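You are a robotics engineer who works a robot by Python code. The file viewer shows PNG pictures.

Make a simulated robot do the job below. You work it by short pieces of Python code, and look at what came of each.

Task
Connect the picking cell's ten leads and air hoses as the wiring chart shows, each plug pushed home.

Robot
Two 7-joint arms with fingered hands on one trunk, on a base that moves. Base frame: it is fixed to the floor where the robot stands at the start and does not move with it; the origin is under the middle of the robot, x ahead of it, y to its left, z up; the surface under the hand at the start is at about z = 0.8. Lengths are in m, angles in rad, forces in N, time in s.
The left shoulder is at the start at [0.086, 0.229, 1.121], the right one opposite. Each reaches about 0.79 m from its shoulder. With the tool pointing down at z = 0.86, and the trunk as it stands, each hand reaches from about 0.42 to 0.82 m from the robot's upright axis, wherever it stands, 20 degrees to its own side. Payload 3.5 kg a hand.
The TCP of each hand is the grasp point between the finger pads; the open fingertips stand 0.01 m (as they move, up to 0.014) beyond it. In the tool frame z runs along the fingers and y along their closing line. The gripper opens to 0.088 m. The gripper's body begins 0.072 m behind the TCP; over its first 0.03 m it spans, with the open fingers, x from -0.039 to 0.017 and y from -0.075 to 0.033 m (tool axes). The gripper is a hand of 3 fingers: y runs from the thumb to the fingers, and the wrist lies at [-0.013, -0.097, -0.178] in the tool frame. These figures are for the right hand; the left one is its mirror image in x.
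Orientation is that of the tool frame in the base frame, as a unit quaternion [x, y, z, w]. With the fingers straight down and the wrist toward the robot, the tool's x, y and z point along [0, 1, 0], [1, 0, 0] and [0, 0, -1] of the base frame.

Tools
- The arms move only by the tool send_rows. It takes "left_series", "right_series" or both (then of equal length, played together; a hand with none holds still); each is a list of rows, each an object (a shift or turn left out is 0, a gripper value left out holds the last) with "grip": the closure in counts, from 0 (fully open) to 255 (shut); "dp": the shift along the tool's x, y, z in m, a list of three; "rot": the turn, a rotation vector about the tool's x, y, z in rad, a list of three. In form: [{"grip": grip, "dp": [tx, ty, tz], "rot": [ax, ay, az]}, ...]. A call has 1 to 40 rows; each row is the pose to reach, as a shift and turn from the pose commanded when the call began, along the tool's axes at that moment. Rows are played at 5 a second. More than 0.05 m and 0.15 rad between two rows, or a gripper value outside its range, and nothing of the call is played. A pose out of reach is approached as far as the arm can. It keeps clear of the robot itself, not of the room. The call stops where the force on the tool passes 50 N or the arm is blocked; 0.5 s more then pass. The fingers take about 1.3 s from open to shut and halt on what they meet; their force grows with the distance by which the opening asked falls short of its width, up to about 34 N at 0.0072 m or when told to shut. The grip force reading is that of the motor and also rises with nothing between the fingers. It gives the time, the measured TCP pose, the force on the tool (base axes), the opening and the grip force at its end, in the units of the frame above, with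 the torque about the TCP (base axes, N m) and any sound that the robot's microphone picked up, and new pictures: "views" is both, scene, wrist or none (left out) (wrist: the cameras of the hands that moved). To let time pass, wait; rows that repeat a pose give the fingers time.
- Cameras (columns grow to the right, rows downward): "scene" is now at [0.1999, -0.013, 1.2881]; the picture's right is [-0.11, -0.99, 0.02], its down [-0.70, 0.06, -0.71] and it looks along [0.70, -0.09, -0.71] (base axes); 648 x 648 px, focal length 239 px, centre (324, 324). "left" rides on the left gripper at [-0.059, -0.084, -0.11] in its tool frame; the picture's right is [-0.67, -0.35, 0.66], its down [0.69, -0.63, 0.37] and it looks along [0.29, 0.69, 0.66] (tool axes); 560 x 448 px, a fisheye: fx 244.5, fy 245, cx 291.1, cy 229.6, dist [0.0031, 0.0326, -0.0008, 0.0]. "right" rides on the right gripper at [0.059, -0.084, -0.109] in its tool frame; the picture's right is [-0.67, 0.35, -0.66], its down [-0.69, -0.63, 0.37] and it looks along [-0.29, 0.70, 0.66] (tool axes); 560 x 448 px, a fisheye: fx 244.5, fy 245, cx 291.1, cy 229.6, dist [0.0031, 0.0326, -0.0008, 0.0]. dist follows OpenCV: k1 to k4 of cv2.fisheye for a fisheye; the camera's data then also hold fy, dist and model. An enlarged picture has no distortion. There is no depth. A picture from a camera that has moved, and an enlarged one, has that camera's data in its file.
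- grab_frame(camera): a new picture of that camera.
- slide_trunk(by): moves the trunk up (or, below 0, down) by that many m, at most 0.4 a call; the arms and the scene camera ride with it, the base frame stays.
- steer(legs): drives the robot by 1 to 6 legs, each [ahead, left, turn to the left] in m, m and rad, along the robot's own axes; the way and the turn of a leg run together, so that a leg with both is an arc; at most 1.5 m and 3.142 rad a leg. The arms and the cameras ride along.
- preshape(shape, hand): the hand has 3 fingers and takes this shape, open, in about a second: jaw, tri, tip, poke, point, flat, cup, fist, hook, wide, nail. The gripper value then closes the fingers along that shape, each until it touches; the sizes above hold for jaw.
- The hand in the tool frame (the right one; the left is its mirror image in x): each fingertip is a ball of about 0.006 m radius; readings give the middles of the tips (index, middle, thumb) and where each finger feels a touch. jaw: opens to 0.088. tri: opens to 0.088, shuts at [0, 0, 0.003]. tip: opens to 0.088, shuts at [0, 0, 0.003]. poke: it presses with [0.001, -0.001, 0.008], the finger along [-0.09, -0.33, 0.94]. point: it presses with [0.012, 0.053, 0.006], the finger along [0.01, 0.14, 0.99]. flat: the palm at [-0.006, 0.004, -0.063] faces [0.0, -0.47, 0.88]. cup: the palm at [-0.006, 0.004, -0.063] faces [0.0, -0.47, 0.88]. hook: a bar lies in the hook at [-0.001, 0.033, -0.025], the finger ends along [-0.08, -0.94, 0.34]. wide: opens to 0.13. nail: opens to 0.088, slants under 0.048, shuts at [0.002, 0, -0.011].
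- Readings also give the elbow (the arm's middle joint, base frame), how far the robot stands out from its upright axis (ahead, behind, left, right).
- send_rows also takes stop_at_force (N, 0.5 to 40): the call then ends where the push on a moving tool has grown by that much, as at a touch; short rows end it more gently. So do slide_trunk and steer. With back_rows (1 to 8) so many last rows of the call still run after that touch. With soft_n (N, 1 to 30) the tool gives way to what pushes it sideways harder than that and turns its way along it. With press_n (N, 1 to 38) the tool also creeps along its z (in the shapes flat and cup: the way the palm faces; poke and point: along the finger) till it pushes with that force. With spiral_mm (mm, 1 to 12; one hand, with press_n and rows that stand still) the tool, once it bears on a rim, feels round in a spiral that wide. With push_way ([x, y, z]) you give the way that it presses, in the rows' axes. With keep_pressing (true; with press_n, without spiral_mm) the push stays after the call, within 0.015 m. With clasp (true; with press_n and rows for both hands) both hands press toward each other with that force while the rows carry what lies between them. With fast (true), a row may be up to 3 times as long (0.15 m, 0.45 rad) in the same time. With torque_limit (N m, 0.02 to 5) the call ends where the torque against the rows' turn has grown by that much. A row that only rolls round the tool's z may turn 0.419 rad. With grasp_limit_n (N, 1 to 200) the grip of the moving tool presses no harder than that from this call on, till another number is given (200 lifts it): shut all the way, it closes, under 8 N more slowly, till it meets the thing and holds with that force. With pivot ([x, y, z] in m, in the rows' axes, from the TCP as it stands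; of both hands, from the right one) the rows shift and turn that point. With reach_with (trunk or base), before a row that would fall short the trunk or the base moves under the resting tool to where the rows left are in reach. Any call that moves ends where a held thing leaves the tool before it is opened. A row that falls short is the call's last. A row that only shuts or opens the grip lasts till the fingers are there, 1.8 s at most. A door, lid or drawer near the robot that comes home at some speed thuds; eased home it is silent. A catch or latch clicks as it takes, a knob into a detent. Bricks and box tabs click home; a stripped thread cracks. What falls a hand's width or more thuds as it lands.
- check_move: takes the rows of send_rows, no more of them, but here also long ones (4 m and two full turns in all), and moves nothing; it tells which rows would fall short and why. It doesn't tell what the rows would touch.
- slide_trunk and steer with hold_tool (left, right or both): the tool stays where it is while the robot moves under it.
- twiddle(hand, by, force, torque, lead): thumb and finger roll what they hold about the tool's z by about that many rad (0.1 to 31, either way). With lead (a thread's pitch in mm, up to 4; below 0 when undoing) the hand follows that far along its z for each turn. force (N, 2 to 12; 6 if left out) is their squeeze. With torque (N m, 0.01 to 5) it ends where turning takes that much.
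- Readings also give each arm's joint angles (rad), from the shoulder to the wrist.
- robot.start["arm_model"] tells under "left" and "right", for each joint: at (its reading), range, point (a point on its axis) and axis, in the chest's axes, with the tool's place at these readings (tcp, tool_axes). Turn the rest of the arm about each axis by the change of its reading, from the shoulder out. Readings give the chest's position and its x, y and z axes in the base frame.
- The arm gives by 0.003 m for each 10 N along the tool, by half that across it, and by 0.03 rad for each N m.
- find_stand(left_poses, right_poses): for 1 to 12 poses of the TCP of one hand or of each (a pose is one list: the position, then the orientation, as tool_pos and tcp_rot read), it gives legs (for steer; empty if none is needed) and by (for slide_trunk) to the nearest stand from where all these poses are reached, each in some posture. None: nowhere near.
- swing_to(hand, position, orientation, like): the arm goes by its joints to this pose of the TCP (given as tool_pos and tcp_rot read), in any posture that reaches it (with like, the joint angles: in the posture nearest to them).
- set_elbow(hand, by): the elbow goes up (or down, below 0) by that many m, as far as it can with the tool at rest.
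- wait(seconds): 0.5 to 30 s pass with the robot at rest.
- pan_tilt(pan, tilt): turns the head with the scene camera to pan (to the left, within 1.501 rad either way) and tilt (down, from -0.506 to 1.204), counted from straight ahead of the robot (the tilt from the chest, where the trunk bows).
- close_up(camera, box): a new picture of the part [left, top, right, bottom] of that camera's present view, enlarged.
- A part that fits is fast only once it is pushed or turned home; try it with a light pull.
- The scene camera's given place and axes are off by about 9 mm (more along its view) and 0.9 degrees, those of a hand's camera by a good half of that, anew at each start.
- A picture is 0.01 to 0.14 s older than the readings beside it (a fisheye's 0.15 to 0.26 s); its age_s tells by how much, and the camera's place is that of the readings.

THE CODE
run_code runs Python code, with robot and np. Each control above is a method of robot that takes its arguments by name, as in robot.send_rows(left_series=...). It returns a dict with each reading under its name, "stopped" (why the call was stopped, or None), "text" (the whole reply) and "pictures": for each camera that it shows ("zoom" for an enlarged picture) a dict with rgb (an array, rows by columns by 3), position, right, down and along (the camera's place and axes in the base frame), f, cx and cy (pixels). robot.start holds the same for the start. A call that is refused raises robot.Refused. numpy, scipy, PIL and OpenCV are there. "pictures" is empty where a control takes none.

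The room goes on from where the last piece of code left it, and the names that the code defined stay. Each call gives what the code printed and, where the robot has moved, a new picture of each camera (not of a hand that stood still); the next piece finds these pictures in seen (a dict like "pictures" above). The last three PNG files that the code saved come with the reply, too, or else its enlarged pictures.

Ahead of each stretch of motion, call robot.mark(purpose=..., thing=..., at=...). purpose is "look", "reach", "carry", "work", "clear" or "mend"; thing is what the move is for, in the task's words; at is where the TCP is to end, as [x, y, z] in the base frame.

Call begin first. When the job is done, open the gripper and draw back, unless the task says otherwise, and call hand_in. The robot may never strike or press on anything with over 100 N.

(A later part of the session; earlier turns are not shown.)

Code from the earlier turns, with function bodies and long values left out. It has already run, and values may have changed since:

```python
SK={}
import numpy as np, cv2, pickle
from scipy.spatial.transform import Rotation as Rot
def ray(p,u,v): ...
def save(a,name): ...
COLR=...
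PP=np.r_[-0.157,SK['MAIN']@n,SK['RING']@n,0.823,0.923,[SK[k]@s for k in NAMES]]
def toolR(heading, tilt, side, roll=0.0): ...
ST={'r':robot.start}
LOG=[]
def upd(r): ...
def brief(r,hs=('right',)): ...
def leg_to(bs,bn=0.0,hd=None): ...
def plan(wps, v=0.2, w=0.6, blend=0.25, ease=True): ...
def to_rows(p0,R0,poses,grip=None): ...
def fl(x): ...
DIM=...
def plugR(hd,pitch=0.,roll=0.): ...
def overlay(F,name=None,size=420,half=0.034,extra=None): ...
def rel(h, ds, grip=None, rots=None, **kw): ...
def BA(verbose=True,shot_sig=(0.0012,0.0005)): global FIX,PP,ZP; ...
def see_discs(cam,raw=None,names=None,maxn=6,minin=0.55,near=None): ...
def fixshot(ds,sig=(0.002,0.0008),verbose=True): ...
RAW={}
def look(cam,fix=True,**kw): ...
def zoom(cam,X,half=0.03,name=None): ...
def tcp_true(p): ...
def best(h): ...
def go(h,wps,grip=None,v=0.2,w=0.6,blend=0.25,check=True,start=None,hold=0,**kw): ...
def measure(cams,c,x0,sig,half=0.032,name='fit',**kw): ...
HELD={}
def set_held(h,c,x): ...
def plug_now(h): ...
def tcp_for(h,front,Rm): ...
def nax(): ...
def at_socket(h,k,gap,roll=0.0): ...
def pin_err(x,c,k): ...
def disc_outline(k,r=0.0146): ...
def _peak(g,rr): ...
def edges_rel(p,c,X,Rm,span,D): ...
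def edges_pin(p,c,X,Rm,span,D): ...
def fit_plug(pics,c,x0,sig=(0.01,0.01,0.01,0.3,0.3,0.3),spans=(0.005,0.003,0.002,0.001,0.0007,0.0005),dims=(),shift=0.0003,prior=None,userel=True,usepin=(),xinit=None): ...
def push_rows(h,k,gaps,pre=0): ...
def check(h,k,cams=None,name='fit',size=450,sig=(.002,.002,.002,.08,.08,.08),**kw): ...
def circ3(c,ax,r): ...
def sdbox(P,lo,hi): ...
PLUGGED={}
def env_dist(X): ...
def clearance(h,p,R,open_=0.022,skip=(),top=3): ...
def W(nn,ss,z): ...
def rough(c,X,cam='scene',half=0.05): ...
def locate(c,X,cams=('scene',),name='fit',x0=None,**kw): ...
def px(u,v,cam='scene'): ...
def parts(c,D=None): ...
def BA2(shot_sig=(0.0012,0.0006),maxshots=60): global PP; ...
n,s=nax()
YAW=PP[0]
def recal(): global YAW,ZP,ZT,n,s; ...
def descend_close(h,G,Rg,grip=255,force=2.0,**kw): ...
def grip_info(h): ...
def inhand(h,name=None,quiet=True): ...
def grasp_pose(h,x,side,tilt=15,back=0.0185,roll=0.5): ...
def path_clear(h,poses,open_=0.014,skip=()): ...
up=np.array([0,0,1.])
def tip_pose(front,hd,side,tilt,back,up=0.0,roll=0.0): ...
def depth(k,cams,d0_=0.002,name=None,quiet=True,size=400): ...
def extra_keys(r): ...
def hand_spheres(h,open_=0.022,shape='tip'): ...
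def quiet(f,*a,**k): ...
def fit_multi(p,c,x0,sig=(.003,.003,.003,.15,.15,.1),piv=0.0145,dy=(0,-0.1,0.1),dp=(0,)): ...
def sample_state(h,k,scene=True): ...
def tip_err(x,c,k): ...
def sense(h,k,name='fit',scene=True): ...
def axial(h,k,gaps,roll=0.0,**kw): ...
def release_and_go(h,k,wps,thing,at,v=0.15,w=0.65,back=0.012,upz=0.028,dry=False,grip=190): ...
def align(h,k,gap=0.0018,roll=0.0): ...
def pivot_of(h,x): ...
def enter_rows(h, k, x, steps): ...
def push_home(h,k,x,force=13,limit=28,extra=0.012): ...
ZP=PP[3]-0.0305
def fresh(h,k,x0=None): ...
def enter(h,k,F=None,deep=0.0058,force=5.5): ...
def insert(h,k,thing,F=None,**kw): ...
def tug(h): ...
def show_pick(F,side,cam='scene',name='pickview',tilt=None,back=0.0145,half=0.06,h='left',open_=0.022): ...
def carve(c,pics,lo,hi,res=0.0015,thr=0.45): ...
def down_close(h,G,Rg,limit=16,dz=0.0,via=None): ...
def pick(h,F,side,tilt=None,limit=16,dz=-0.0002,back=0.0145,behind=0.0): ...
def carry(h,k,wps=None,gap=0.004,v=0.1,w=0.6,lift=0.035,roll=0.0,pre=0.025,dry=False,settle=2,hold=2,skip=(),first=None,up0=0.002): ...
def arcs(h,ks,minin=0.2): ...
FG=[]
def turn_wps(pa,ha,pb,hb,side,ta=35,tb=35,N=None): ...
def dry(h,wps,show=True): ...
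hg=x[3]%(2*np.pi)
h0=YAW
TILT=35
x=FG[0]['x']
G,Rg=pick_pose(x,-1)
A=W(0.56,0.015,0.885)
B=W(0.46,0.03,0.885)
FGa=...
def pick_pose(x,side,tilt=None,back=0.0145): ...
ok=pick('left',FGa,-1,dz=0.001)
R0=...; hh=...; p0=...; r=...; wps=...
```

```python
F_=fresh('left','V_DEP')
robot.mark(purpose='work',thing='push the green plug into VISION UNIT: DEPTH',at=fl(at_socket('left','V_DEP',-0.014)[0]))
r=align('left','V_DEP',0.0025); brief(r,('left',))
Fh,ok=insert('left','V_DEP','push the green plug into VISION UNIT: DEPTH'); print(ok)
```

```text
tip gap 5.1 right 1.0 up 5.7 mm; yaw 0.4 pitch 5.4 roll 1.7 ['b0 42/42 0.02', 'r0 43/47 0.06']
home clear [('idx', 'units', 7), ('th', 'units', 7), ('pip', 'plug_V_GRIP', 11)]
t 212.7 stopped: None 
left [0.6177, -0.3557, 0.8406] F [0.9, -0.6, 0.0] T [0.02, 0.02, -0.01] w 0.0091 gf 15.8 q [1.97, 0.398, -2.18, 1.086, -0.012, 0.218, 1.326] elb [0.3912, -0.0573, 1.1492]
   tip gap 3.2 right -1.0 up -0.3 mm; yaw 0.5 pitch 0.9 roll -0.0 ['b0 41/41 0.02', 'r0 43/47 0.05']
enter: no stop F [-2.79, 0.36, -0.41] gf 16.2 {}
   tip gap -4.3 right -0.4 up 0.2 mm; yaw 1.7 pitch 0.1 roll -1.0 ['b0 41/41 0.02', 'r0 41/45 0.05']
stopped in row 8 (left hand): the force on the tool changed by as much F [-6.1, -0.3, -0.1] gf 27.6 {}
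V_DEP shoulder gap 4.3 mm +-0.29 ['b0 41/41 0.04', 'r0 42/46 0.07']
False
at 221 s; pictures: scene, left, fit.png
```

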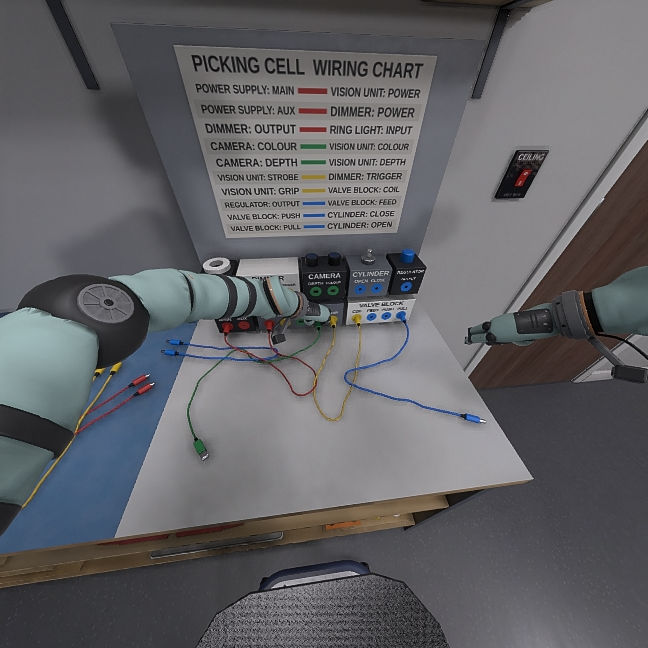

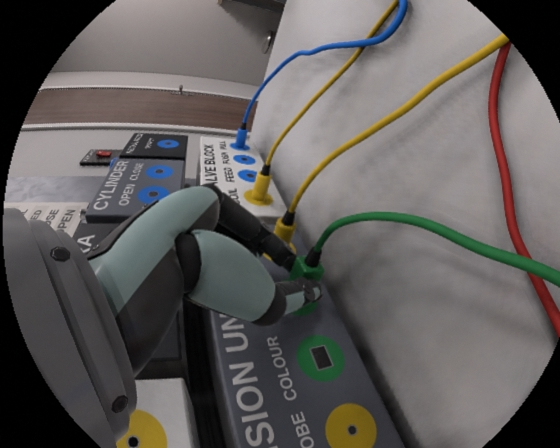

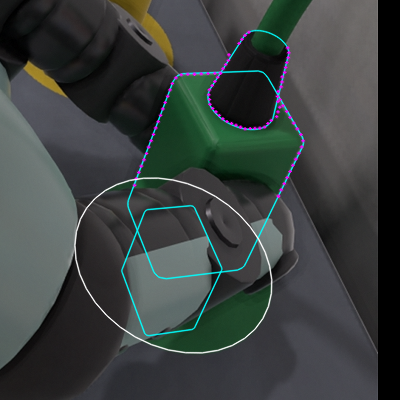

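```python
Fh=sense('left','V_DEP'); grip_info('left'); print(ST['r']['left_ft_torque'],ST['r']['left_joint angles'])
print(clearance('left',*best('left'),0.014,top=5))
```

```text
W tip gap -10.0 right -0.8 up 0.3 mm; yaw 4.3 pitch 1.2 roll -0.4 ['b0 38/39 0.01', 'r0 42/44 0.06']
S tip gap -10.2 right -0.4 up 0.5 mm; yaw 3.6 pitch 1.6 roll -1.6 ['b0 29/63 0.37', 'r0 43/43 0.07']
F [-6.1, -0.3, -0.1] gf 27.6 tips [[-1.2, 9.6, 3.0], [-2.8, -9.3, 1.7]] {}
gf 27.6 w 0.0079 F [-6.1, -0.3, -0.1]
   idx tip [-12.3  -9.3   1.7] touch [-12.3  -7.2   1.8]
   mid tip [-28.6   4.5  50.9] touch None
   th tip [-13.3   9.7   1.4] touch [-12.4   7.1   1.7]
[0.07, 0.0, -0.05] [1.943, 0.353, -2.185, 0.948, -0.035, 0.33, 1.3]
[('idx', 'units', 9), ('th', 'units', 9), ('pip', 'plug_V_GRIP', 11), ('dip', 'plug_V_GRIP', 12), ('pip', 'units', 13)]
at 221 s; pictures: fit.png
```

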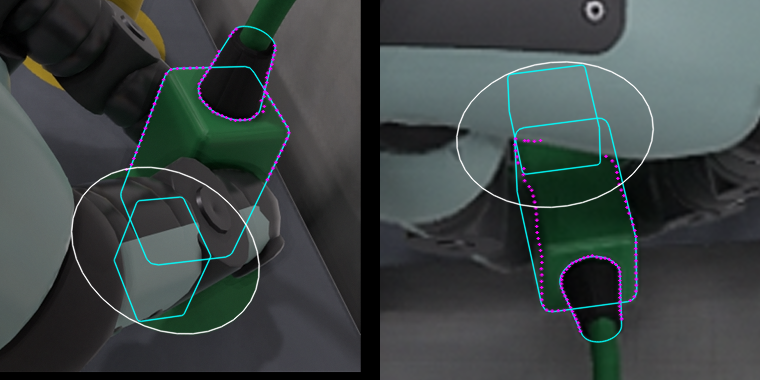

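```python
lat=-0.0013*s+0.0004*up; ro=np.array([0,0,-np.radians(4)])
ts=[-0.001,-0.001,0.001,0.003,0.005,0.007,0.009,0.011,0.013,0.015]
r=rel('left',[lat*min(1,(i+1)/2)+n*t for i,t in enumerate(ts)],rots=[ro*min(1,(i+1)/2) for i in range(len(ts))],stop_at_force=17,grasp_limit_n=34)
print((r['stopped'] or 'no stop')[:70],'F',r['left_ft_force'],'gf',r['left_gripper_force'],extra_keys(r))
g,F_=depth('V_DEP',['left'],name='fit'); quiet(set_held,'left','g',F_['x']); Fh=fresh('left','V_DEP'); grip_info('left')
```

```text
stopped in row 10 (left hand): the force on the tool changed by as muc F [-8.8, 2.6, 0.1] gf 34.1 {'heard': 'snap'}
V_DEP shoulder gap 0.1 mm +-0.28 ['b0 39/39 0.06', 'r0 44/48 0.05']
   tip gap -13.9 right -0.6 up 0.2 mm; yaw 1.1 pitch -0.1 roll -2.6 ['b0 40/40 0.02', 'r0 44/47 0.06']
gf 34.1 w 0.0079 F [-8.8, 2.6, 0.1]
   idx tip [-9.8 -9.4  2.2] touch [-9.6 -7.3  2.2]
   mid tip [-27.1   3.   51.4] touch None
   th tip [-12.3   9.8   1.4] touch [-13.    6.1   0.6]
at 223 s; pictures: scene, left, fit.png
```

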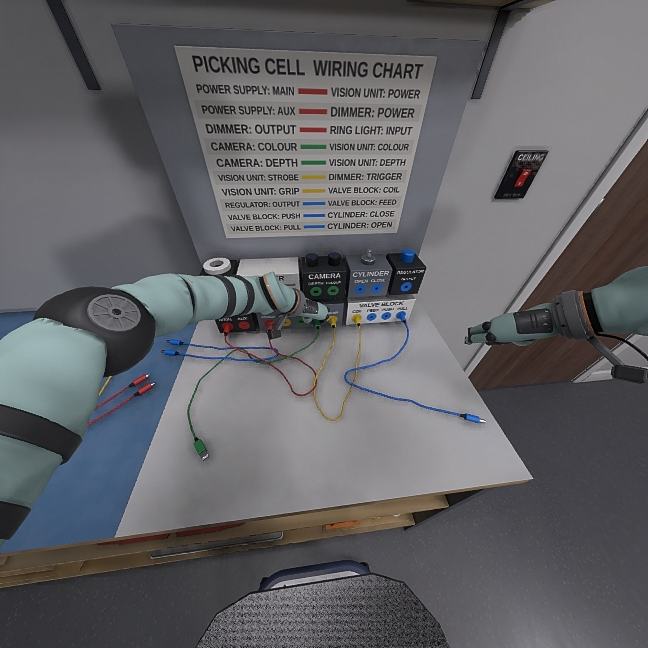

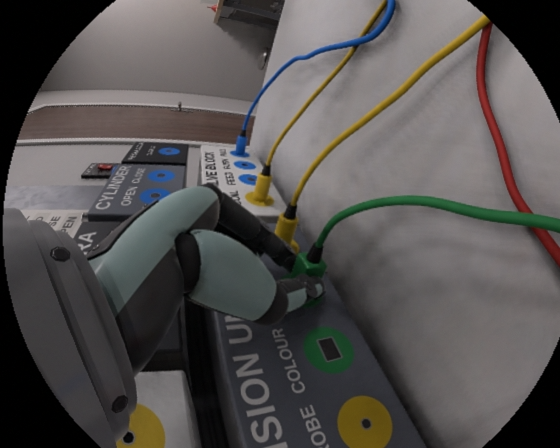

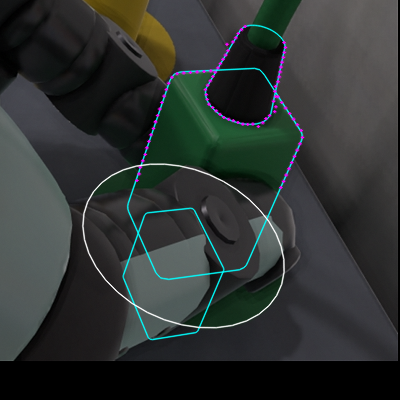

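```python
PLUGGED['V_DEP']='G1a'
def push_home(h,k,x,force=15,limit=32,extra=0.014,cy=3.5):
    rem=DIM[COLR[k]]['Lp']+tip_err(x,COLR[k],k)[0]; m=1 if h=='right' else -1
    a0=plugR(*x[3:6])[:,0]; b=pivot_of(h,x)+DIM[COLR[k]]['Lp']; lat=0.7*b*(a0-(a0@n)*n)+m*0.0003*s
    yaw=(x[3]-YAW+np.pi)%(2*np.pi)-np.pi; ro=up*(m*np.radians(cy)-0.7*yaw)
    ts=np.r_[0.0005,np.arange(0.003,rem+0.002,0.003)]; ts=np.r_[ts,np.arange(ts[-1]+0.002,rem+extra,0.002)]
    r=rel(h,[lat*min(1,(i+1)/2)+n*t for i,t in enumerate(ts)],rots=[ro*min(1,(i+1)/4) for i in range(len(ts))],stop_at_force=force,grasp_limit_n=limit)
    print((r['stopped'] or 'no stop')[:40],'F',r[h+'_ft_force'],'gf',r[h+'_gripper_force'],extra_keys(r)); return r
tug('left')
FGb=locate('g',px(201,449),('scene',),name=None)
x=FGb['x']; hh=(x[3]%(2*np.pi))-2*np.pi; G,Rg=pick_pose(np.r_[x[:2],ZP,x[3:]],-1)
T=lambda d,t=35:toolR(YAW+np.radians(d),np.radians(t),-1)
wps=[(W(0.57,0.22,0.885),T(-10,33)),(W(0.47,0.13,0.885),T(-55)),(W(0.42,0.06,0.875),T(-100)),(G+[0,0,0.05],Rg),(G+[0,0,0.018],Rg)]
r=release_and_go('left','V_DEP',wps,'second plug of the green lead (CAMERA: DEPTH)',G,w=0.68,grip=196)
if r:
    brief(r,('left',)); FGb=locate('g',None,('left',),x0=x,name='fit'); g,F_=depth('V_DEP',['scene','right']); g,F_=depth('MAIN',['scene'])
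```

```text
tug 3.1 N {}
fix s93 [ 0.3 -0.3  0.1  0.2  0.2  0.1] ['C_DEP', 'C_COL', 'V_COL', 'V_GRIP', 'COIL', 'OPEN', 'CLOSE', 'FEED', 'PUSH', 'PULL'] rms 0.19
front [ 0.3786 -0.0715  0.8072] hd,pitch,roll [-153.6    0.3   -1.5] sd [0.44 0.38 0.67] [0.1 0.7 0.3] inl ['b0 48/70 0.06', 'r0 17/17 0.02'] sh [[0.0, 0.0]]
  n 0.385 s 0.011 hd rel -144.5
fix l93 [ 0.8 -1.7 -0.3 -1.4 -0.1  0.7] ['V_STR', 'V_COL', 'OPEN', 'CLOSE', 'REG', 'COIL', 'FEED', 'PUSH'] rms 0.13
rows 26 clear [(38, 'pip', 'table'), (47, 'th3', 'table'), (57, 'idx', 'plug_V_GRIP'), (59, 'mcp', 'table')]
t 231.3 stopped: None 
left [0.3918, -0.0627, 0.8277] F [-0.1, -0.1, 0.2] T [-0.03, -0.03, -0.03] w 0.0212 gf 0.1 q [1.915, 0.834, -2.147, 1.588, -1.388, 1.916, -1.031] elb [0.3873, 0.0717, 1.1694]
front [ 0.3804 -0.0691  0.8055] hd,pitch,roll [-153.5    0.1   -0.2] sd [0.26 0.28 0.28] [0.2 0.2 0.5] inl ['b0 69/69 0.02', 'r0 43/45 0.06'] sh [[0.3, -0.0]]
  n 0.387 s 0.008 hd rel -144.4
V_DEP shoulder gap -0.5 mm +-0.26 ['b0 47/56 0.15', 'r0 42/42 0.06', 'b1 43/60 0.10', 'r1 42/42 0.06']
MAIN shoulder gap 0.0 mm +-0.36 ['b0 39/58 0.14', 'r0 23/24 0.06']
at 231 s; pictures: scene, left, fit.png
```

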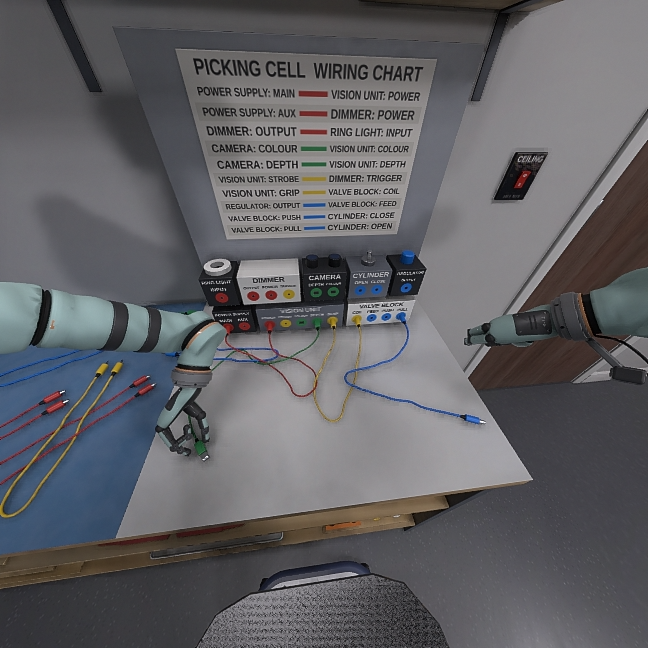

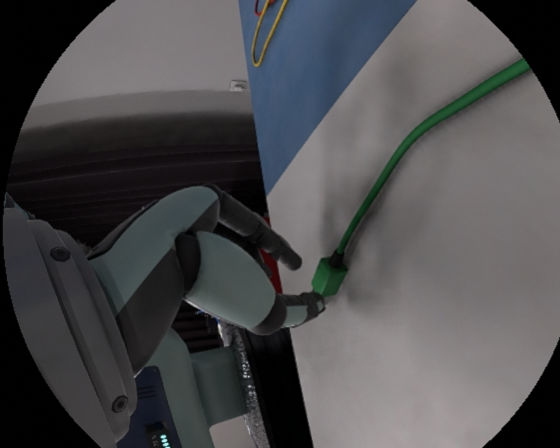

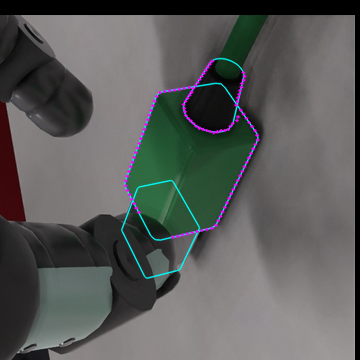

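```python
ok=pick('left',FGb,-1,dz=0.001)
if ok:
    wps=[(W(0.365,0.09,0.86),T(-115)),(W(0.36,0.21,0.90),T(-85)),(W(0.40,0.30,0.93),T(-55)),(W(0.50,0.30,0.945),T(-15))]
    robot.mark(purpose='carry',thing='green plug to CAMERA: DEPTH',at=fl(at_socket('left','C_DEP',0.004)[0]))
    r=carry('left','C_DEP',wps,lift=0.025,v=0.15,w=0.66,pre=0.04)
    if r: brief(r,('left',)); Fh=sense('left','C_DEP'); grip_info('left')
```

```text
moved [-0.8  0.6  0.4] [-0.5  0.9  2.6] ['b0 43/44 0.05', 'r0 38/45 0.07'] tcp err [-0.2  0.6  1.8]
gf 16.0 w 0.0088 F [-0.1, -0.1, 0.0]
   idx tip [-15.6  -9.4   3.5] touch [-15.5  -5.9   1.9]
   mid tip [-36.4   3.8  46.8] touch None
   th tip [-16.6  11.2   3.4] touch [-15.9   8.3   3.2]
rows 28 clear [(27, 'idx', 'units'), (27, 'th', 'units'), (33, 'dip', 'units'), (33, 'th2', 'units')] home [('th', 'units', 9), ('idx', 'units', 9), ('th2', 'units', 15), ('dip', 'units', 15)]
t 240.2 stopped: None 
left [0.612, -0.3569, 0.9417] F [-0.3, -0.4, 0.3] T [0.0, 0.03, 0.03] w 0.0088 gf 15.7 q [2.206, 0.49, -2.217, 1.248, -0.124, 0.229, 1.506] elb [0.3686, -0.0461, 1.2264]
W tip gap 6.6 right 1.9 up 1.2 mm; yaw 3.0 pitch 3.0 roll -0.4 ['b0 39/39 0.02', 'r0 39/42 0.06']
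S tip gap 6.4 right 2.1 up 1.0 mm; yaw 2.7 pitch 2.8 roll -1.8 ['b0 37/72 0.23', 'r0 43/44 0.08']
F [-0.25, 0.15, -0.13] gf 15.7 tips [[-0.5, 9.2, 2.3], [-2.6, -10.3, 1.9]] {}
gf 15.7 w 0.0088 F [-0.3, -0.4, 0.3]
   idx tip [-15.2  -9.3   3.6] touch [-15.5  -7.4   2.2]
   mid tip [-34.2   3.9  51.1] touch None
   th tip [-16.4  10.2   2.3] touch [-15.1   7.    3.2]
at 241 s; pictures: scene, left, fit.png
```

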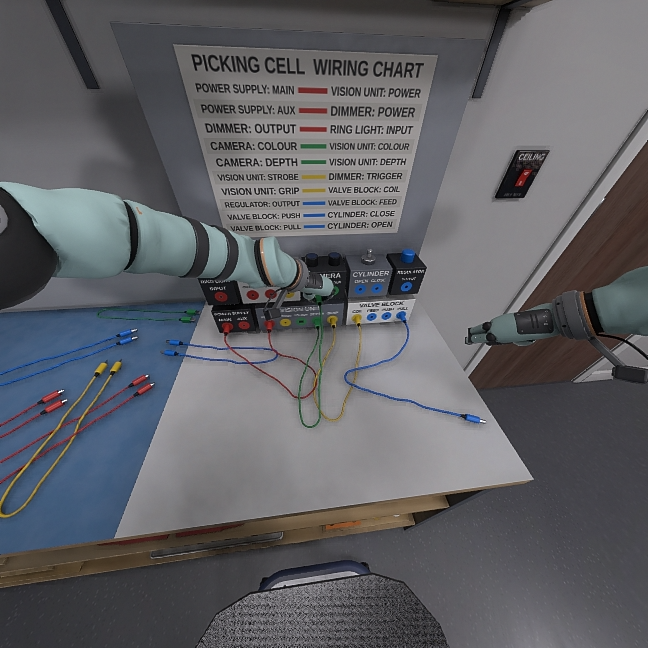

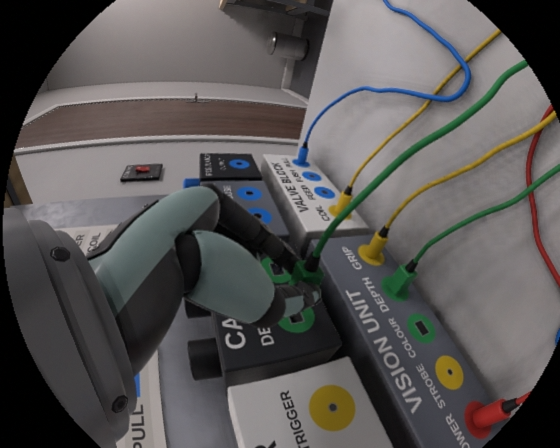

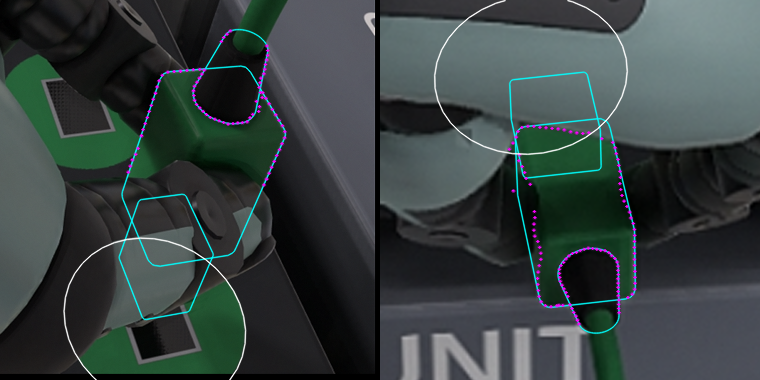

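```python
def enter(h,k,F=None,deep=0.0058,force=5.5,square=(1,0.0)):
    # square: share of the yaw/roll error and of the pitch error that the hand takes out by turning
    F=F or fresh(h,k); x=F['x'].copy(); c=COLR[k]; g=tip_err(x,c,k)[0]; Lp=DIM[c]['Lp']
    p0,R0=best(h); yaw=(x[3]-YAW+np.pi)%(2*np.pi)-np.pi
    xr=np.array([YAW+(1-square[0])*yaw,(1-square[1])*x[4],0.0 if c=='g' else x[5]])
    dR=plugR(*xr)@plugR(*x[3:6]).T; R1=dR@R0; rv=Rot.from_matrix(dR).as_rotvec()
    a0=plugR(*x[3:6])[:,0]; a1=plugR(*xr)[:,0]; b=pivot_of(h,x); off=R0.T@(x[:3]-b*a0-p0)
    N0=int(max(1,np.ceil(np.linalg.norm(rv)/0.05),np.ceil((g-0.002)/0.004),np.ceil(np.hypot(*tip_err(x,c,k)[1:])/0.003)))
    pose_at=lambda g_,u:((lambda a:SK[k]-g_*n-(Lp+b)*a/np.linalg.norm(a))(u*a1+(1-u)*n)-R1@off,R1)
    pa=pose_at(max(min(g,0.002),0.0015),1)[0]
    poses=[(p0+(pa-p0)*u,Rot.from_rotvec(rv*u).as_matrix()@R0) for u in np.arange(1,N0+1)/N0]
    poses+=[pose_at(*t) for t in[(0.0012,1),(-0.0010,1),(-0.0026,0.85),(-0.0038,0.5),(-0.0048,0.2),(-deep,0),(-deep,0),(-deep,0)]]
    r=upd(robot.send_rows(**{h+'_series':to_rows(p0,R0,poses)},stop_at_force=force)); print('enter:',(r['stopped'] or 'no stop')[:60],'F',r.get(h+'_mean force',r[h+'_ft_force']),'gf',r[h+'_gripper_force'],extra_keys(r))
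    x0=np.r_[SK[k]-n*(Lp-0.003),YAW,0.3*xr[1],xr[2]]
    p=quiet(zoom,h,x0[:3]-0.011*n,0.028)
    F=max([fit_multi(p,c,x0,dy=(0,)),fit_multi(p,c,quiet(plug_now,h),dy=(0,-0.15,0.15))],key=lambda F:F['score'])
    quiet(set_held,h,c,F['x']); print('  ',pin_err(F['x'],c,k),F['inl']); overlay(F,'fit',size=380,half=0.028,extra=[disc_outline(k)])
    e=tip_err(F['x'],c,k); return F,(e[0]<-0.0022 and np.hypot(e[1],e[2])<0.0016)
def insert(h,k,thing,F=None,square=(1,0.0),**kw):
    robot.mark(purpose='work',thing=thing,at=fl(at_socket(h,k,-DIM[COLR[k]]['Lp'])[0]))
    F,ok=enter(h,k,F,square=square)
    if not ok: print('NOT IN'); return F,False
    r=push_home(h,k,F['x'],**kw)
    g,F_=depth(k,[h],name='fit'); quiet(set_held,h,COLR[k],F_['x'])
    return F_,(g<0.0009 and 'heard' in r)
Fh,ok=insert('left','C_DEP','push the green plug into CAMERA: DEPTH',square=(1,1),force=18); print(ok)
```

```text
tip gap 6.7 right 1.8 up 1.4 mm; yaw 3.0 pitch 3.1 roll -0.4 ['b0 39/39 0.02', 'r0 37/42 0.07']
enter: no stop F [-3.67, 1.24, 0.25] gf 16.2 {}
   tip gap -4.5 right -0.2 up 0.1 mm; yaw 1.6 pitch -0.3 roll -0.8 ['b0 40/40 0.03', 'r0 36/38 0.07']
stopped in row 11 (left hand): the force F [-9.1, 3.8, 1.9] gf 32.2 {'heard': 'snap'}
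C_DEP shoulder gap 0.3 mm +-0.28 ['b0 32/37 0.06', 'r0 37/39 0.08']
True
at 246 s; pictures: scene, left, fit.png
```

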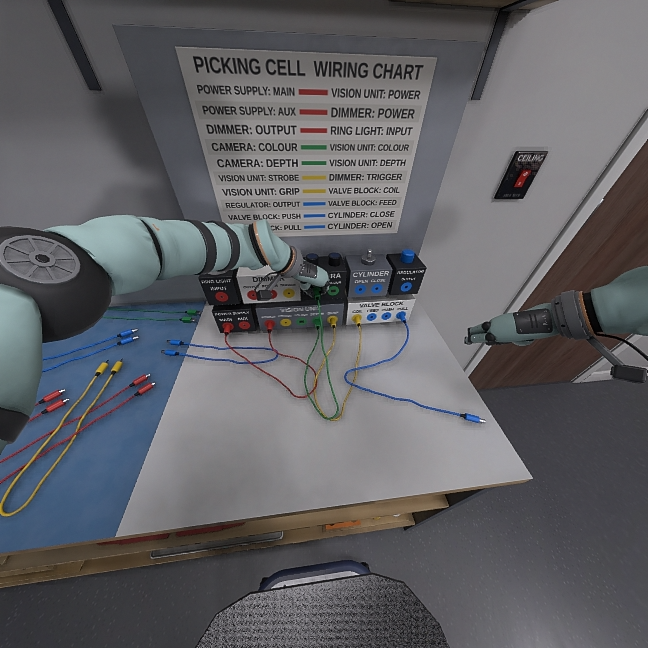

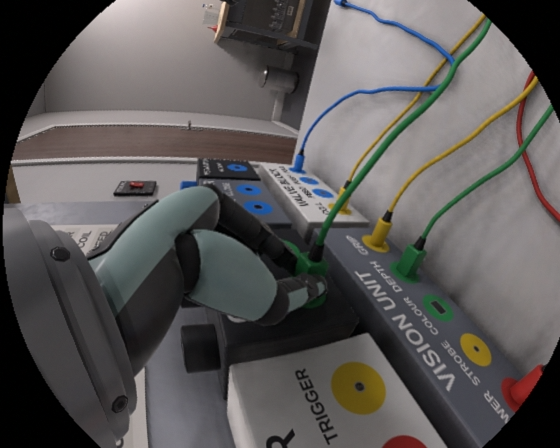

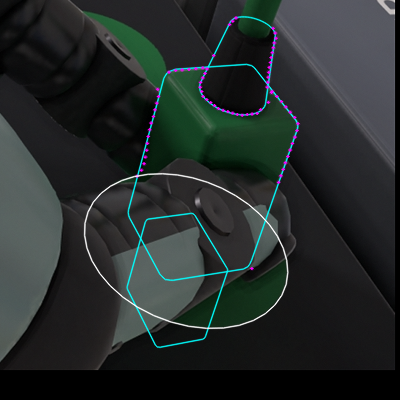

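```python
PLUGGED['C_DEP']='G1b'
tug('left')
FB=locate('b',px(174,342),('scene',),name=None,dims=('R',))
x=FB['x'].copy(); x[2]=ZP; G,Rg=pick_pose(x,-1); print(clearance('left',G,Rg))
wps=[(W(0.61,0.15,0.98),T(10,32)),(W(0.62,-0.03,0.93),T(55)),(G+[0,0,0.06],Rg),(G+[0,0,0.018],Rg)]
r=release_and_go('left','C_DEP',wps,'first end of the blue hose (VALVE BLOCK: PUSH)',G,w=0.66,grip=192)
if r:
    brief(r,('left',)); FB=locate('b',None,('left',),x0=x,name='fit')
```

```text
tug 2.8 N {}
fix s100 [ 0. -0. -0. -0. -0.  0.] ['D_TRIG', 'D_OUT', 'V_COL', 'V_STR', 'V_DEP', 'V_POW'] rms 0.13
front [0.697  0.0331 0.8076] hd,pitch,roll [65.5 -0.3 -0. ] sd [0.85 0.49 0.68] [0.2 0.3 0. ] inl ['b0 77/78 0.05', 'r0 37/40 0.08'] sh [[0.0, 0.0]]
  n 0.683 s -0.143 hd rel 74.6
[('pip', 'table', 20), ('th3', 'table', 29), ('mcp', 'table', 41)]
fix l100 [ 0.2 -1.9  0.1 -2.3 -0.3  1.1] ['D_TRIG', 'V_STR', 'V_POW', 'V_COL', 'V_DEP', 'V_GRIP'] rms 0.18
rows 19 clear [(26, 'pip', 'units'), (38, 'mcp', 'units'), (38, 'pip', 'table'), (43, 'dip', 'units')]
t 253.4 stopped: None 
left [0.6884, 0.019, 0.8265] F [0.8, -0.1, 0.2] T [0.01, -0.01, -0.01] w 0.0234 gf 0.2 q [1.852, 0.979, -2.142, 1.44, 1.011, -0.867, 1.248] elb [0.3787, 0.118, 1.1564]
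fix l102 [ 1.  -0.   0.  -0.  -0.8 -0.8] ['MAIN'] rms 0.21
front [0.6981 0.0335 0.8071] hd,pitch,roll [65.9  0.2 -0. ] sd [0.27 0.33 0.28] [0.2 0.2 0. ] inl ['b0 70/77 0.03', 'r0 33/34 0.04'] sh [[0.1, -0.0]]
  n 0.684 s -0.144 hd rel 75.0
at 253 s; pictures: scene, left, fit.png
```

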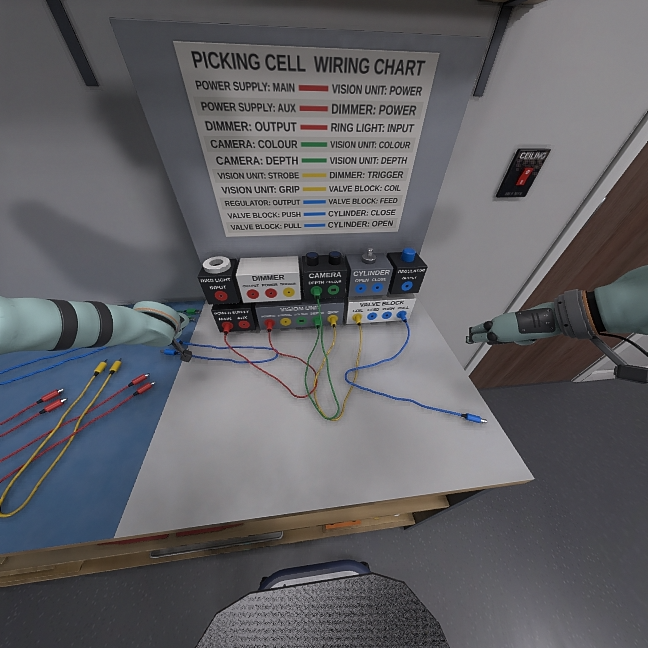

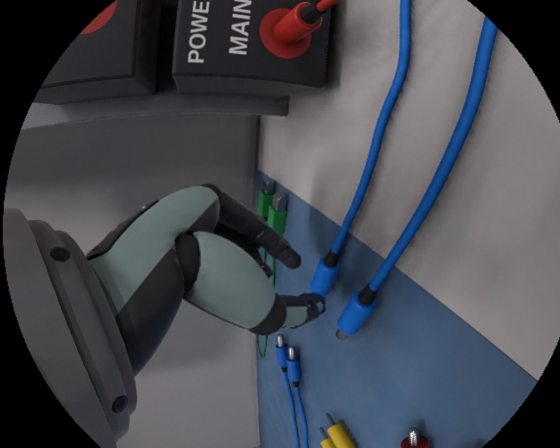

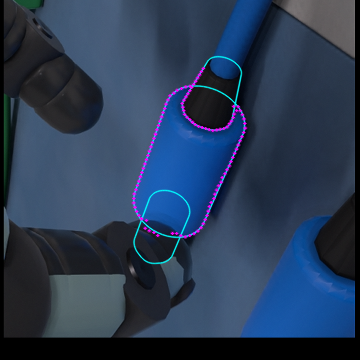

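```python
ok=pick('left',FB,-1,tilt=40,limit=20,dz=0.0002)
if ok:
    p0,R0=best('left')
    robot.mark(purpose='carry',thing='blue hose end to VALVE BLOCK: PUSH',at=fl(at_socket('left','PUSH',0.004)[0]))
    r=go('left',[(p0+[0,0,0.002],R0),(p0+[0,0,0.04]-0.015*s,R0),(W(0.66,-0.24,0.93),T(72,36)),(W(0.60,-0.27,1.02),T(60,30))],v=0.13,hold=1); brief(r,('left',))
    Fh=inhand('left','fit'); print(np.degrees(Fh['x'][3:]),Fh['inl']); grip_info('left')
```

```text
moved [ 0.6 -1.8 -0.6] [-1.2 -0.5 -0. ] ['b0 42/42 0.02', 'r0 34/35 0.05'] tcp err [-0.6 -0.6  0.2]
gf 19.9 w 0.0106 F [-0.9, 0.9, 1.0]
   idx tip [-13.7  -8.5   2. ] touch [-14.8  -7.2   0.3]
   mid tip [-38.9   2.8  41.9] touch None
   th tip [-14.9  10.2   4.2] touch [-13.9   6.9   2.7]
t 259.2 stopped: None 
left [0.6342, 0.1714, 1.0189] F [-0.9, 1.2, -0.8] T [-0.01, -0.04, -0.03] w 0.0104 gf 20.0 q [2.15, 1.682, -2.016, 1.628, 1.744, -0.787, -0.026] elb [0.2354, 0.261, 1.2158]
[52.4981 -3.604   0.011 ] ['b0 37/37 0.01', 'r0 38/41 0.04']
gf 20.0 w 0.0104 F [-0.9, 1.2, -0.8]
   idx tip [-14.4 -10.1   1.4] touch [-15.5  -7.9   1.7]
   mid tip [-36.7   2.4  49.3] touch None
   th tip [-14.1   9.8   2.4] touch [-14.2   6.    1.6]
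at 260 s; pictures: scene, left, fit.png
```

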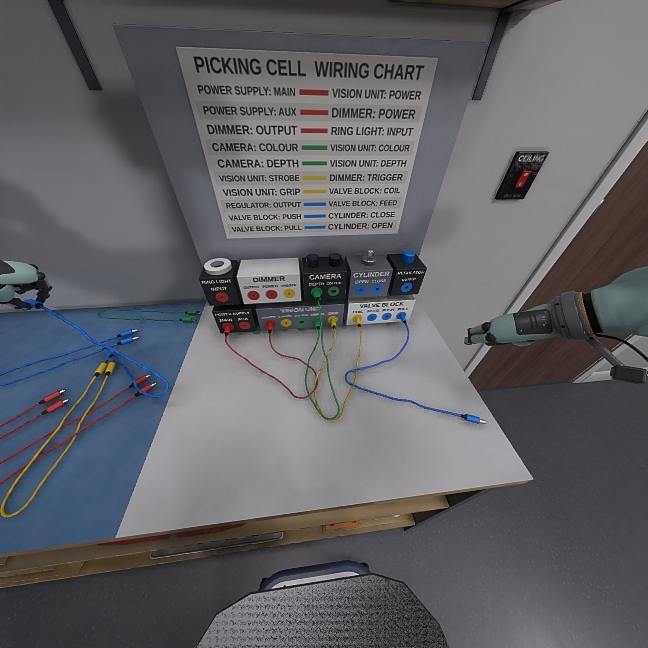

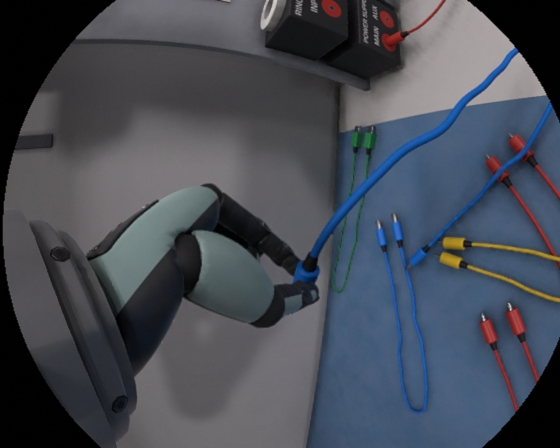

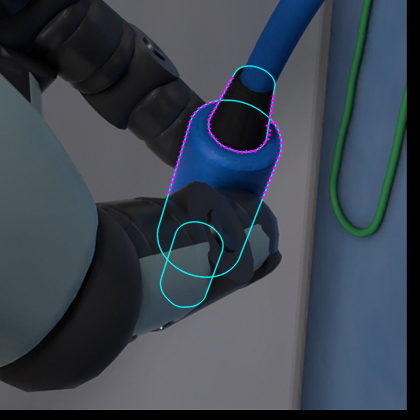

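```python
raw=look('scene')
def onn(p,u,v,nn):
    o,d=ray(p,u,v); X=o+d*(nn-o@n)/(d@n); return X
print('board top',onn(raw,120,28,PP[1]+0.068),'bracket bottom',onn(raw,97,90,0.85))
r=go('left',[(W(0.64,-0.16,1.07),T(42,30))],v=0.15)
r=upd(robot.steer(legs=[leg_to(0.4)])); print(r['robot x, y, heading'],r['stopped'])
p0,R0=best('left'); print(p0@n,p0@s,p0[2])
wps=[(W(0.63,0.17,1.07),T(15,30)),(W(0.42,0.36,1.07),T(-20,30)),(W(0.36,0.54,1.06),T(-35,30))]
print(path_clear('left',plan([(p0,R0)]+wps)))
r=go('left',wps,v=0.16,hold=1); brief(r,('left',))
Fh=inhand('left','fit'); print(np.degrees(Fh['x'][3:]),Fh['inl']); grip_info('left')
```

```text
fix s104 [-0.   0.  -0.1 -0.1 -0.   0. ] ['D_TRIG', 'C_DEP', 'D_POW', 'D_OUT', 'V_COL', 'V_STR', 'V_DEP', 'V_POW', 'V_GRIP'] rms 0.12
board top [ 0.7591 -0.1029  1.3642] bracket bottom [ 0.8598 -0.0063  1.3002]
[-0.0631, -0.3923, -0.158] None
fix l106 [ 3.3  0.4 -1.6 -0.2 -0.2  2.6] ['RING', 'D_OUT', 'D_POW', 'D_TRIG', 'V_DEP', 'C_DEP', 'C_COL', 'V_GRIP', 'COIL'] rms 1.89
0.6450860049757943 0.030784996430859104 1.0667875797453614
[(59, 'idx', 'knobs'), (64, 'dip', 'knobs'), (64, 'wrist', 'shelf'), (71, 'pip', 'knobs')]
t 268.9 stopped: None 
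left [0.2683, -0.591, 1.0592] F [-0.3, 0.8, 0.2] T [0.0, -0.03, 0.0] w 0.0095 gf 19.9 q [2.337, 0.705, -1.557, 1.979, 2.19, -0.56, -0.52] elb [0.3144, -0.1901, 1.2873]
[-33.2092  10.8653  -0.1271] ['b0 29/41 0.17', 'r0 35/42 0.12']
gf 19.9 w 0.0095 F [-0.3, 0.8, 0.2]
   idx tip [-16.8 -12.    0.5] touch [-16.9  -9.1   0.7]
   mid tip [-24.    3.5  52.1] touch None
   th tip [-14.1   6.4   1.4] touch [-13.8   3.5   0.4]
at 269 s; pictures: scene, right, left, fit.png
```

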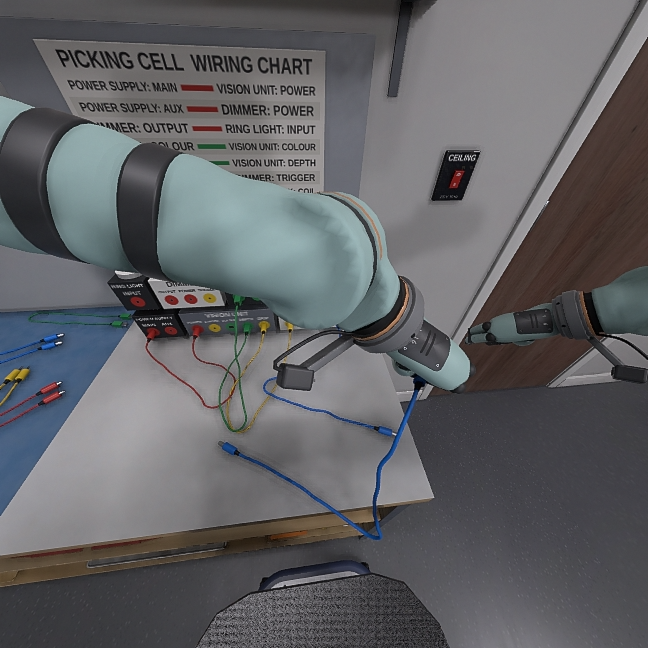

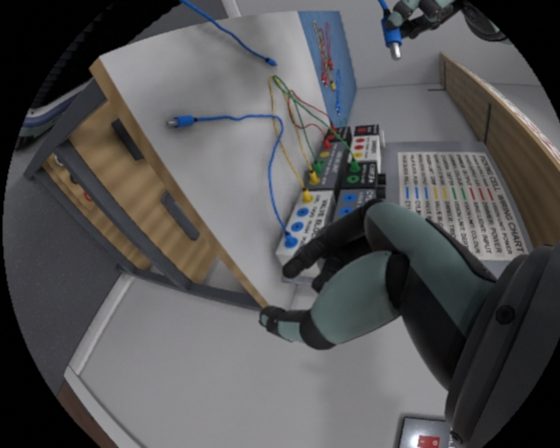

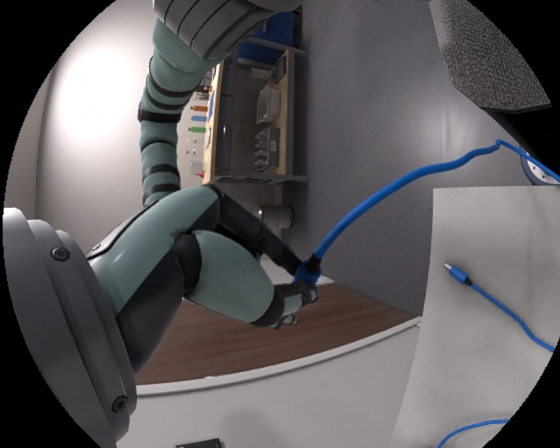

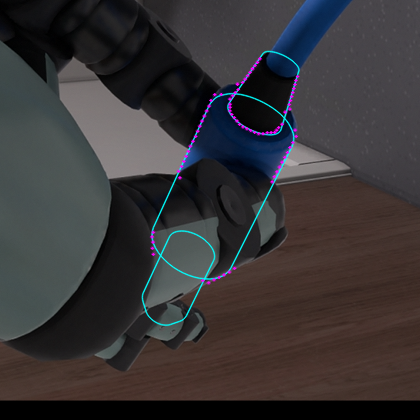

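```python
def refit(h,dps=(0,0.2,0.4,0.6,-0.2),dys=(0,),name='fit'):
    c=HELD[h]['c']; p0,R0=quiet(best,h); x0=quiet(plug_now,h); a=plugR(*x0[3:])[:,0]
    c0=p0+R0@[0,0,0.002]; yv=R0[:,1]; a=a-(a@yv)*yv; a/=np.linalg.norm(a)
    p=quiet(zoom,h,c0-0.004*a,0.03); Fs=[]
    for dp in dps:
        for dy in dys:
            xi=np.r_[0,0,0,np.arctan2(a[1],a[0])+dy,np.arcsin(a[2])+dp,x0[5]]; xi[:3]=c0+0.0145*plugR(*xi[3:])[:,0]
            Fs.append(fit_plug([p],c,xi,sig=(.003,.003,.003,.15,.15,.1),spans=(0.003,0.002,0.002,0.001,0.0007,0.0005),shift=0.0002))
    F=max(Fs,key=lambda F:F['score']); quiet(set_held,h,c,F['x']); H=HELD[h]
    print('yaw %.1f pitch %.1f roll %.1f'%(np.degrees((F['x'][3]-YAW+np.pi)%(2*np.pi)-np.pi),*np.degrees(F['x'][4:])),'lean in hand %.1f'%np.degrees(np.arcsin(H['R'][2,0])),F['inl'])
    if name: overlay(F,name,size=380)
    return F
Fh=refit('left'); grip_info('left')
```

```text
yaw -35.1 pitch 1.7 roll -0.1 lean in hand 28.0 ['b0 38/38 0.03', 'r0 36/38 0.07']
gf 19.9 w 0.0095 F [-0.3, 0.8, 0.2]
   idx tip [-14.4  -9.5   2.3] touch [-15.1  -6.7   2.5]
   mid tip [-32.4   2.5  52.1] touch None
   th tip [-15.5   9.    3.7] touch [-14.5   6.3   2.8]
at 269 s; pictures: fit.png
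```

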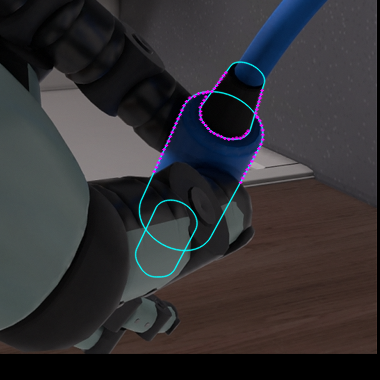

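```python
def at_socket(h,k,gap,roll=0.0,pitch=0.0):
    Rm=plugR(PP[0],pitch,roll); return tcp_for(h,SK[k]-n*gap-Rm[:,0]*DIM[HELD[h]['c']]['Lp'],Rm)
p0,R0=best('left'); pe,Re=at_socket('left','PUSH',0.007,pitch=np.radians(-4))
wps=[(W(0.50,0.475,0.93),T(-10,32)),(pe-0.04*n+[0,0,0.02],Re),(pe,Re)]
print(path_clear('left',plan([(p0,R0)]+wps)),clearance('left',*at_socket('left','PUSH',-0.014),0.014,top=5))
r=go('left',wps,v=0.13,hold=2); brief(r,('left',))
Fh=refit('left',dps=(0,0.15,-0.15)); print(pin_err(Fh['x'],'b','PUSH')); print(FIX[RAW['left']['shot']]*1000); arcs('left',['PUSH','FEED'])
```

```text
[(14, 'dip', 'plug_PULL'), (18, 'pip', 'plug_PULL'), (19, 'idx', 'plug_PULL'), (29, 'idx', 'units')] [('th', 'units', 8), ('idx', 'units', 9), ('pip', 'plug_PULL', 11), ('pip', 'units', 12), ('dip', 'units', 12)]
t 273.5 stopped: None 
left [0.5838, -0.5581, 0.8497] F [0.2, -0.1, 0.0] T [0.01, -0.02, 0.0] w 0.0094 gf 20.2 q [1.747, 0.435, -1.611, 0.99, 2.15, -0.641, -0.813] elb [0.3705, -0.2265, 1.0943]
yaw 0.5 pitch -4.0 roll 0.1 lean in hand 28.5 ['b0 37/37 0.02', 'r0 40/40 0.05']
tip gap 4.2 right 0.6 up 2.6 mm; yaw 0.5 pitch -4.0 roll 0.1
[ 1.5912  0.0004  0.3802 -0.2397 -1.2878  1.39  ]
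PUSH offset right/up [ 0.06 -0.02] r 14.59 43
FEED offset right/up [-0.01  0.01] r 14.59 90
at 274 s; pictures: scene, left, fit.png
```

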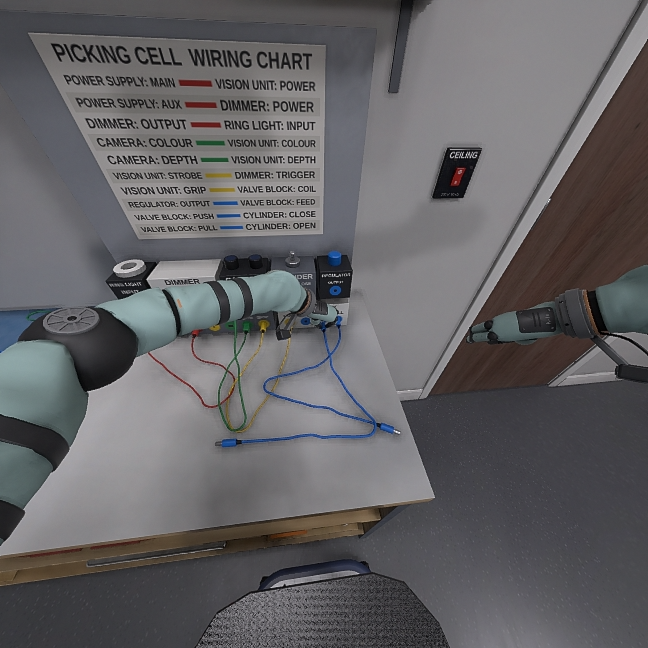

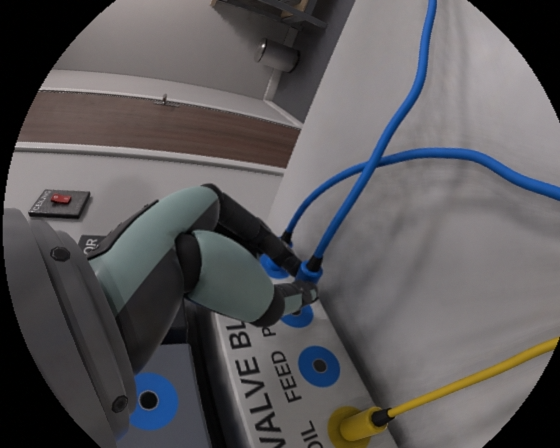

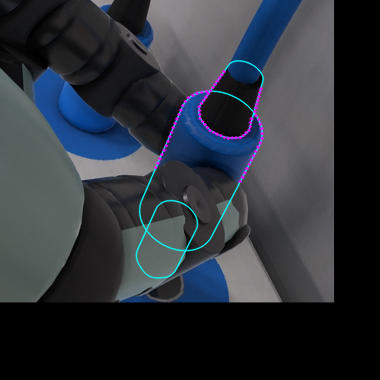

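```python
import inspect
Fh,ok=insert('left','PUSH','push the blue hose end into VALVE BLOCK: PUSH',square=(1,0.5))
print(ok); grip_info('left'); print(PLUGGED['PULL'])
```

```text
tip gap 4.2 right 0.7 up 2.4 mm; yaw 0.4 pitch -4.1 roll 0.1 ['b0 37/37 0.02', 'r0 40/40 0.05']
enter: no stop F [-2.86, -0.07, 0.62] gf 20.3 {}
   tip gap -3.7 right -0.3 up 0.3 mm; yaw 2.0 pitch -0.2 roll 0.1 ['b0 37/37 0.03', 'r0 41/41 0.04']
stopped in row 3 (left hand): the held t F [-0.1, 0.9, 0.9] gf 8.9 {}
PUSH shoulder gap 5.5 mm +-0.35 ['b0 28/56 0.28', 'r0 1/1 0.17']
False
gf 8.9 w 0.0 F [-0.1, 0.9, 0.9]
   idx tip [-16.8  -5.9   4.6] touch None
   mid tip [-28.5   4.1  47.2] touch None
   th tip [-15.4   4.9   6.5] touch None
B3a
at 278 s; pictures: scene, left, fit.png
```

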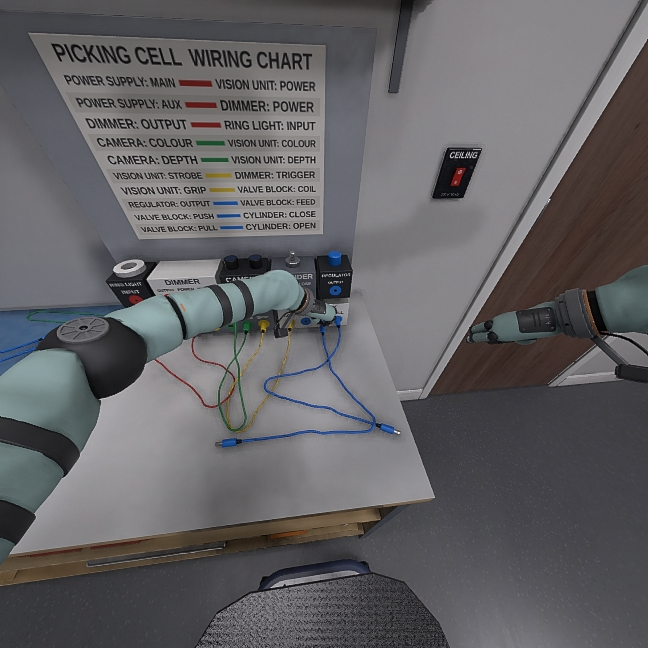

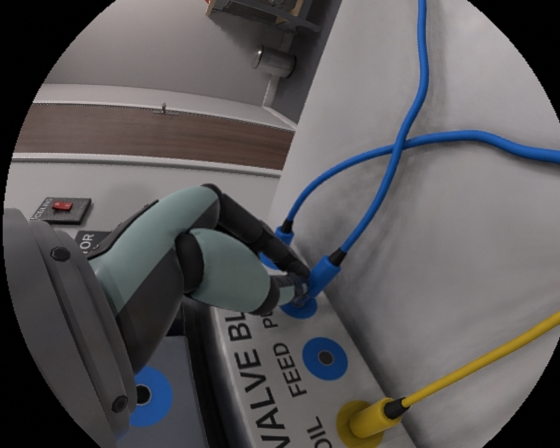

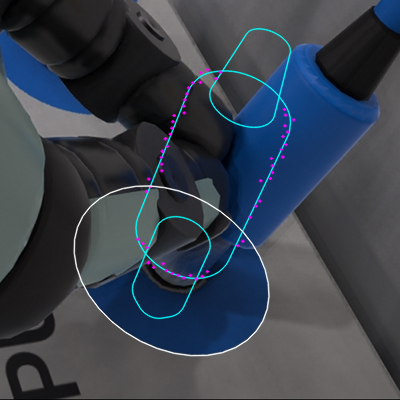

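```python
print(LOG[-1]['text'][:900] if 'text' in LOG[-1] else '')
for L in LOG[-6:]:
    if L.get('stopped'): print(L['stopped'])
pa=quiet(zoom,'left',SK['PUSH']-0.02*n-[0,0,0.008],0.04); pb=quiet(zoom,'scene',SK['PUSH']-0.02*n-[0,0,0.008],0.05)
save(pa['rgb'],'a'); save(pb['rgb'],'b'); print(DIM['b'])
```

```text
clock: 276.6
left_tool_pos: [0.5965, -0.5592, 0.8461]
left_tcp_rot: [0.969, -0.095, 0.227, 0.019]
left_ft_force: [-0.1, 0.9, 0.9]
left_ft_torque: [-0.01, 0.0, -0.01]
left_width: 0.0
left_gripper_force: 8.9
left_shape: tip
left_fingertips: [[-0.0009, 0.007, 0.0031], [0.0082, -0.0024, -0.0403], [0.0007, -0.0039, 0.0018]]
left_joint angles: [1.7, 0.407, -1.536, 0.908, 2.169, -0.686, -0.939]
left_elbow: [0.3682, -0.2335, 1.0781]
right_tool_pos: [0.3477, -0.7851, 0.9812]
right_tcp_rot: [0.154, 0.953, -0.042, 0.256]
right_ft_force: [0.2, 0.3, 0.0]
right_ft_torque: [0.0, 0.01, 0.01]
right_width: 0.0257
right_gripper_force: 0.1
right_shape: tip
right_fingertips: [[0.001, 0.0179, 0.0026], [-0.0077, -0.0041, -0.0392], [0.0005, -0.0179, 0.0019]]
right_joint angles: [2.381, 2.002, -2.211, 2.162, -1.271, 0.78, 1.702]
right_elbow: [-0.0343, -0.926, 1.179]
left joints allow a turn about the tool's z of
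stopped in row 3 (left hand): the held thing left the tool; the commanded pose is now the measured one
{'R': 0.00695, 'L': 0.0262, 'rp': 0.004, 'Lp': 0.014, 'e': 0.0015, 'r1': 0.00437, 'r2': 0.00292, 'Lr': 0.0099, 'ef': 0.0005, 'tp': 0.002, 'rc': 0.003}
at 278 s; pictures: a.png, b.png
```

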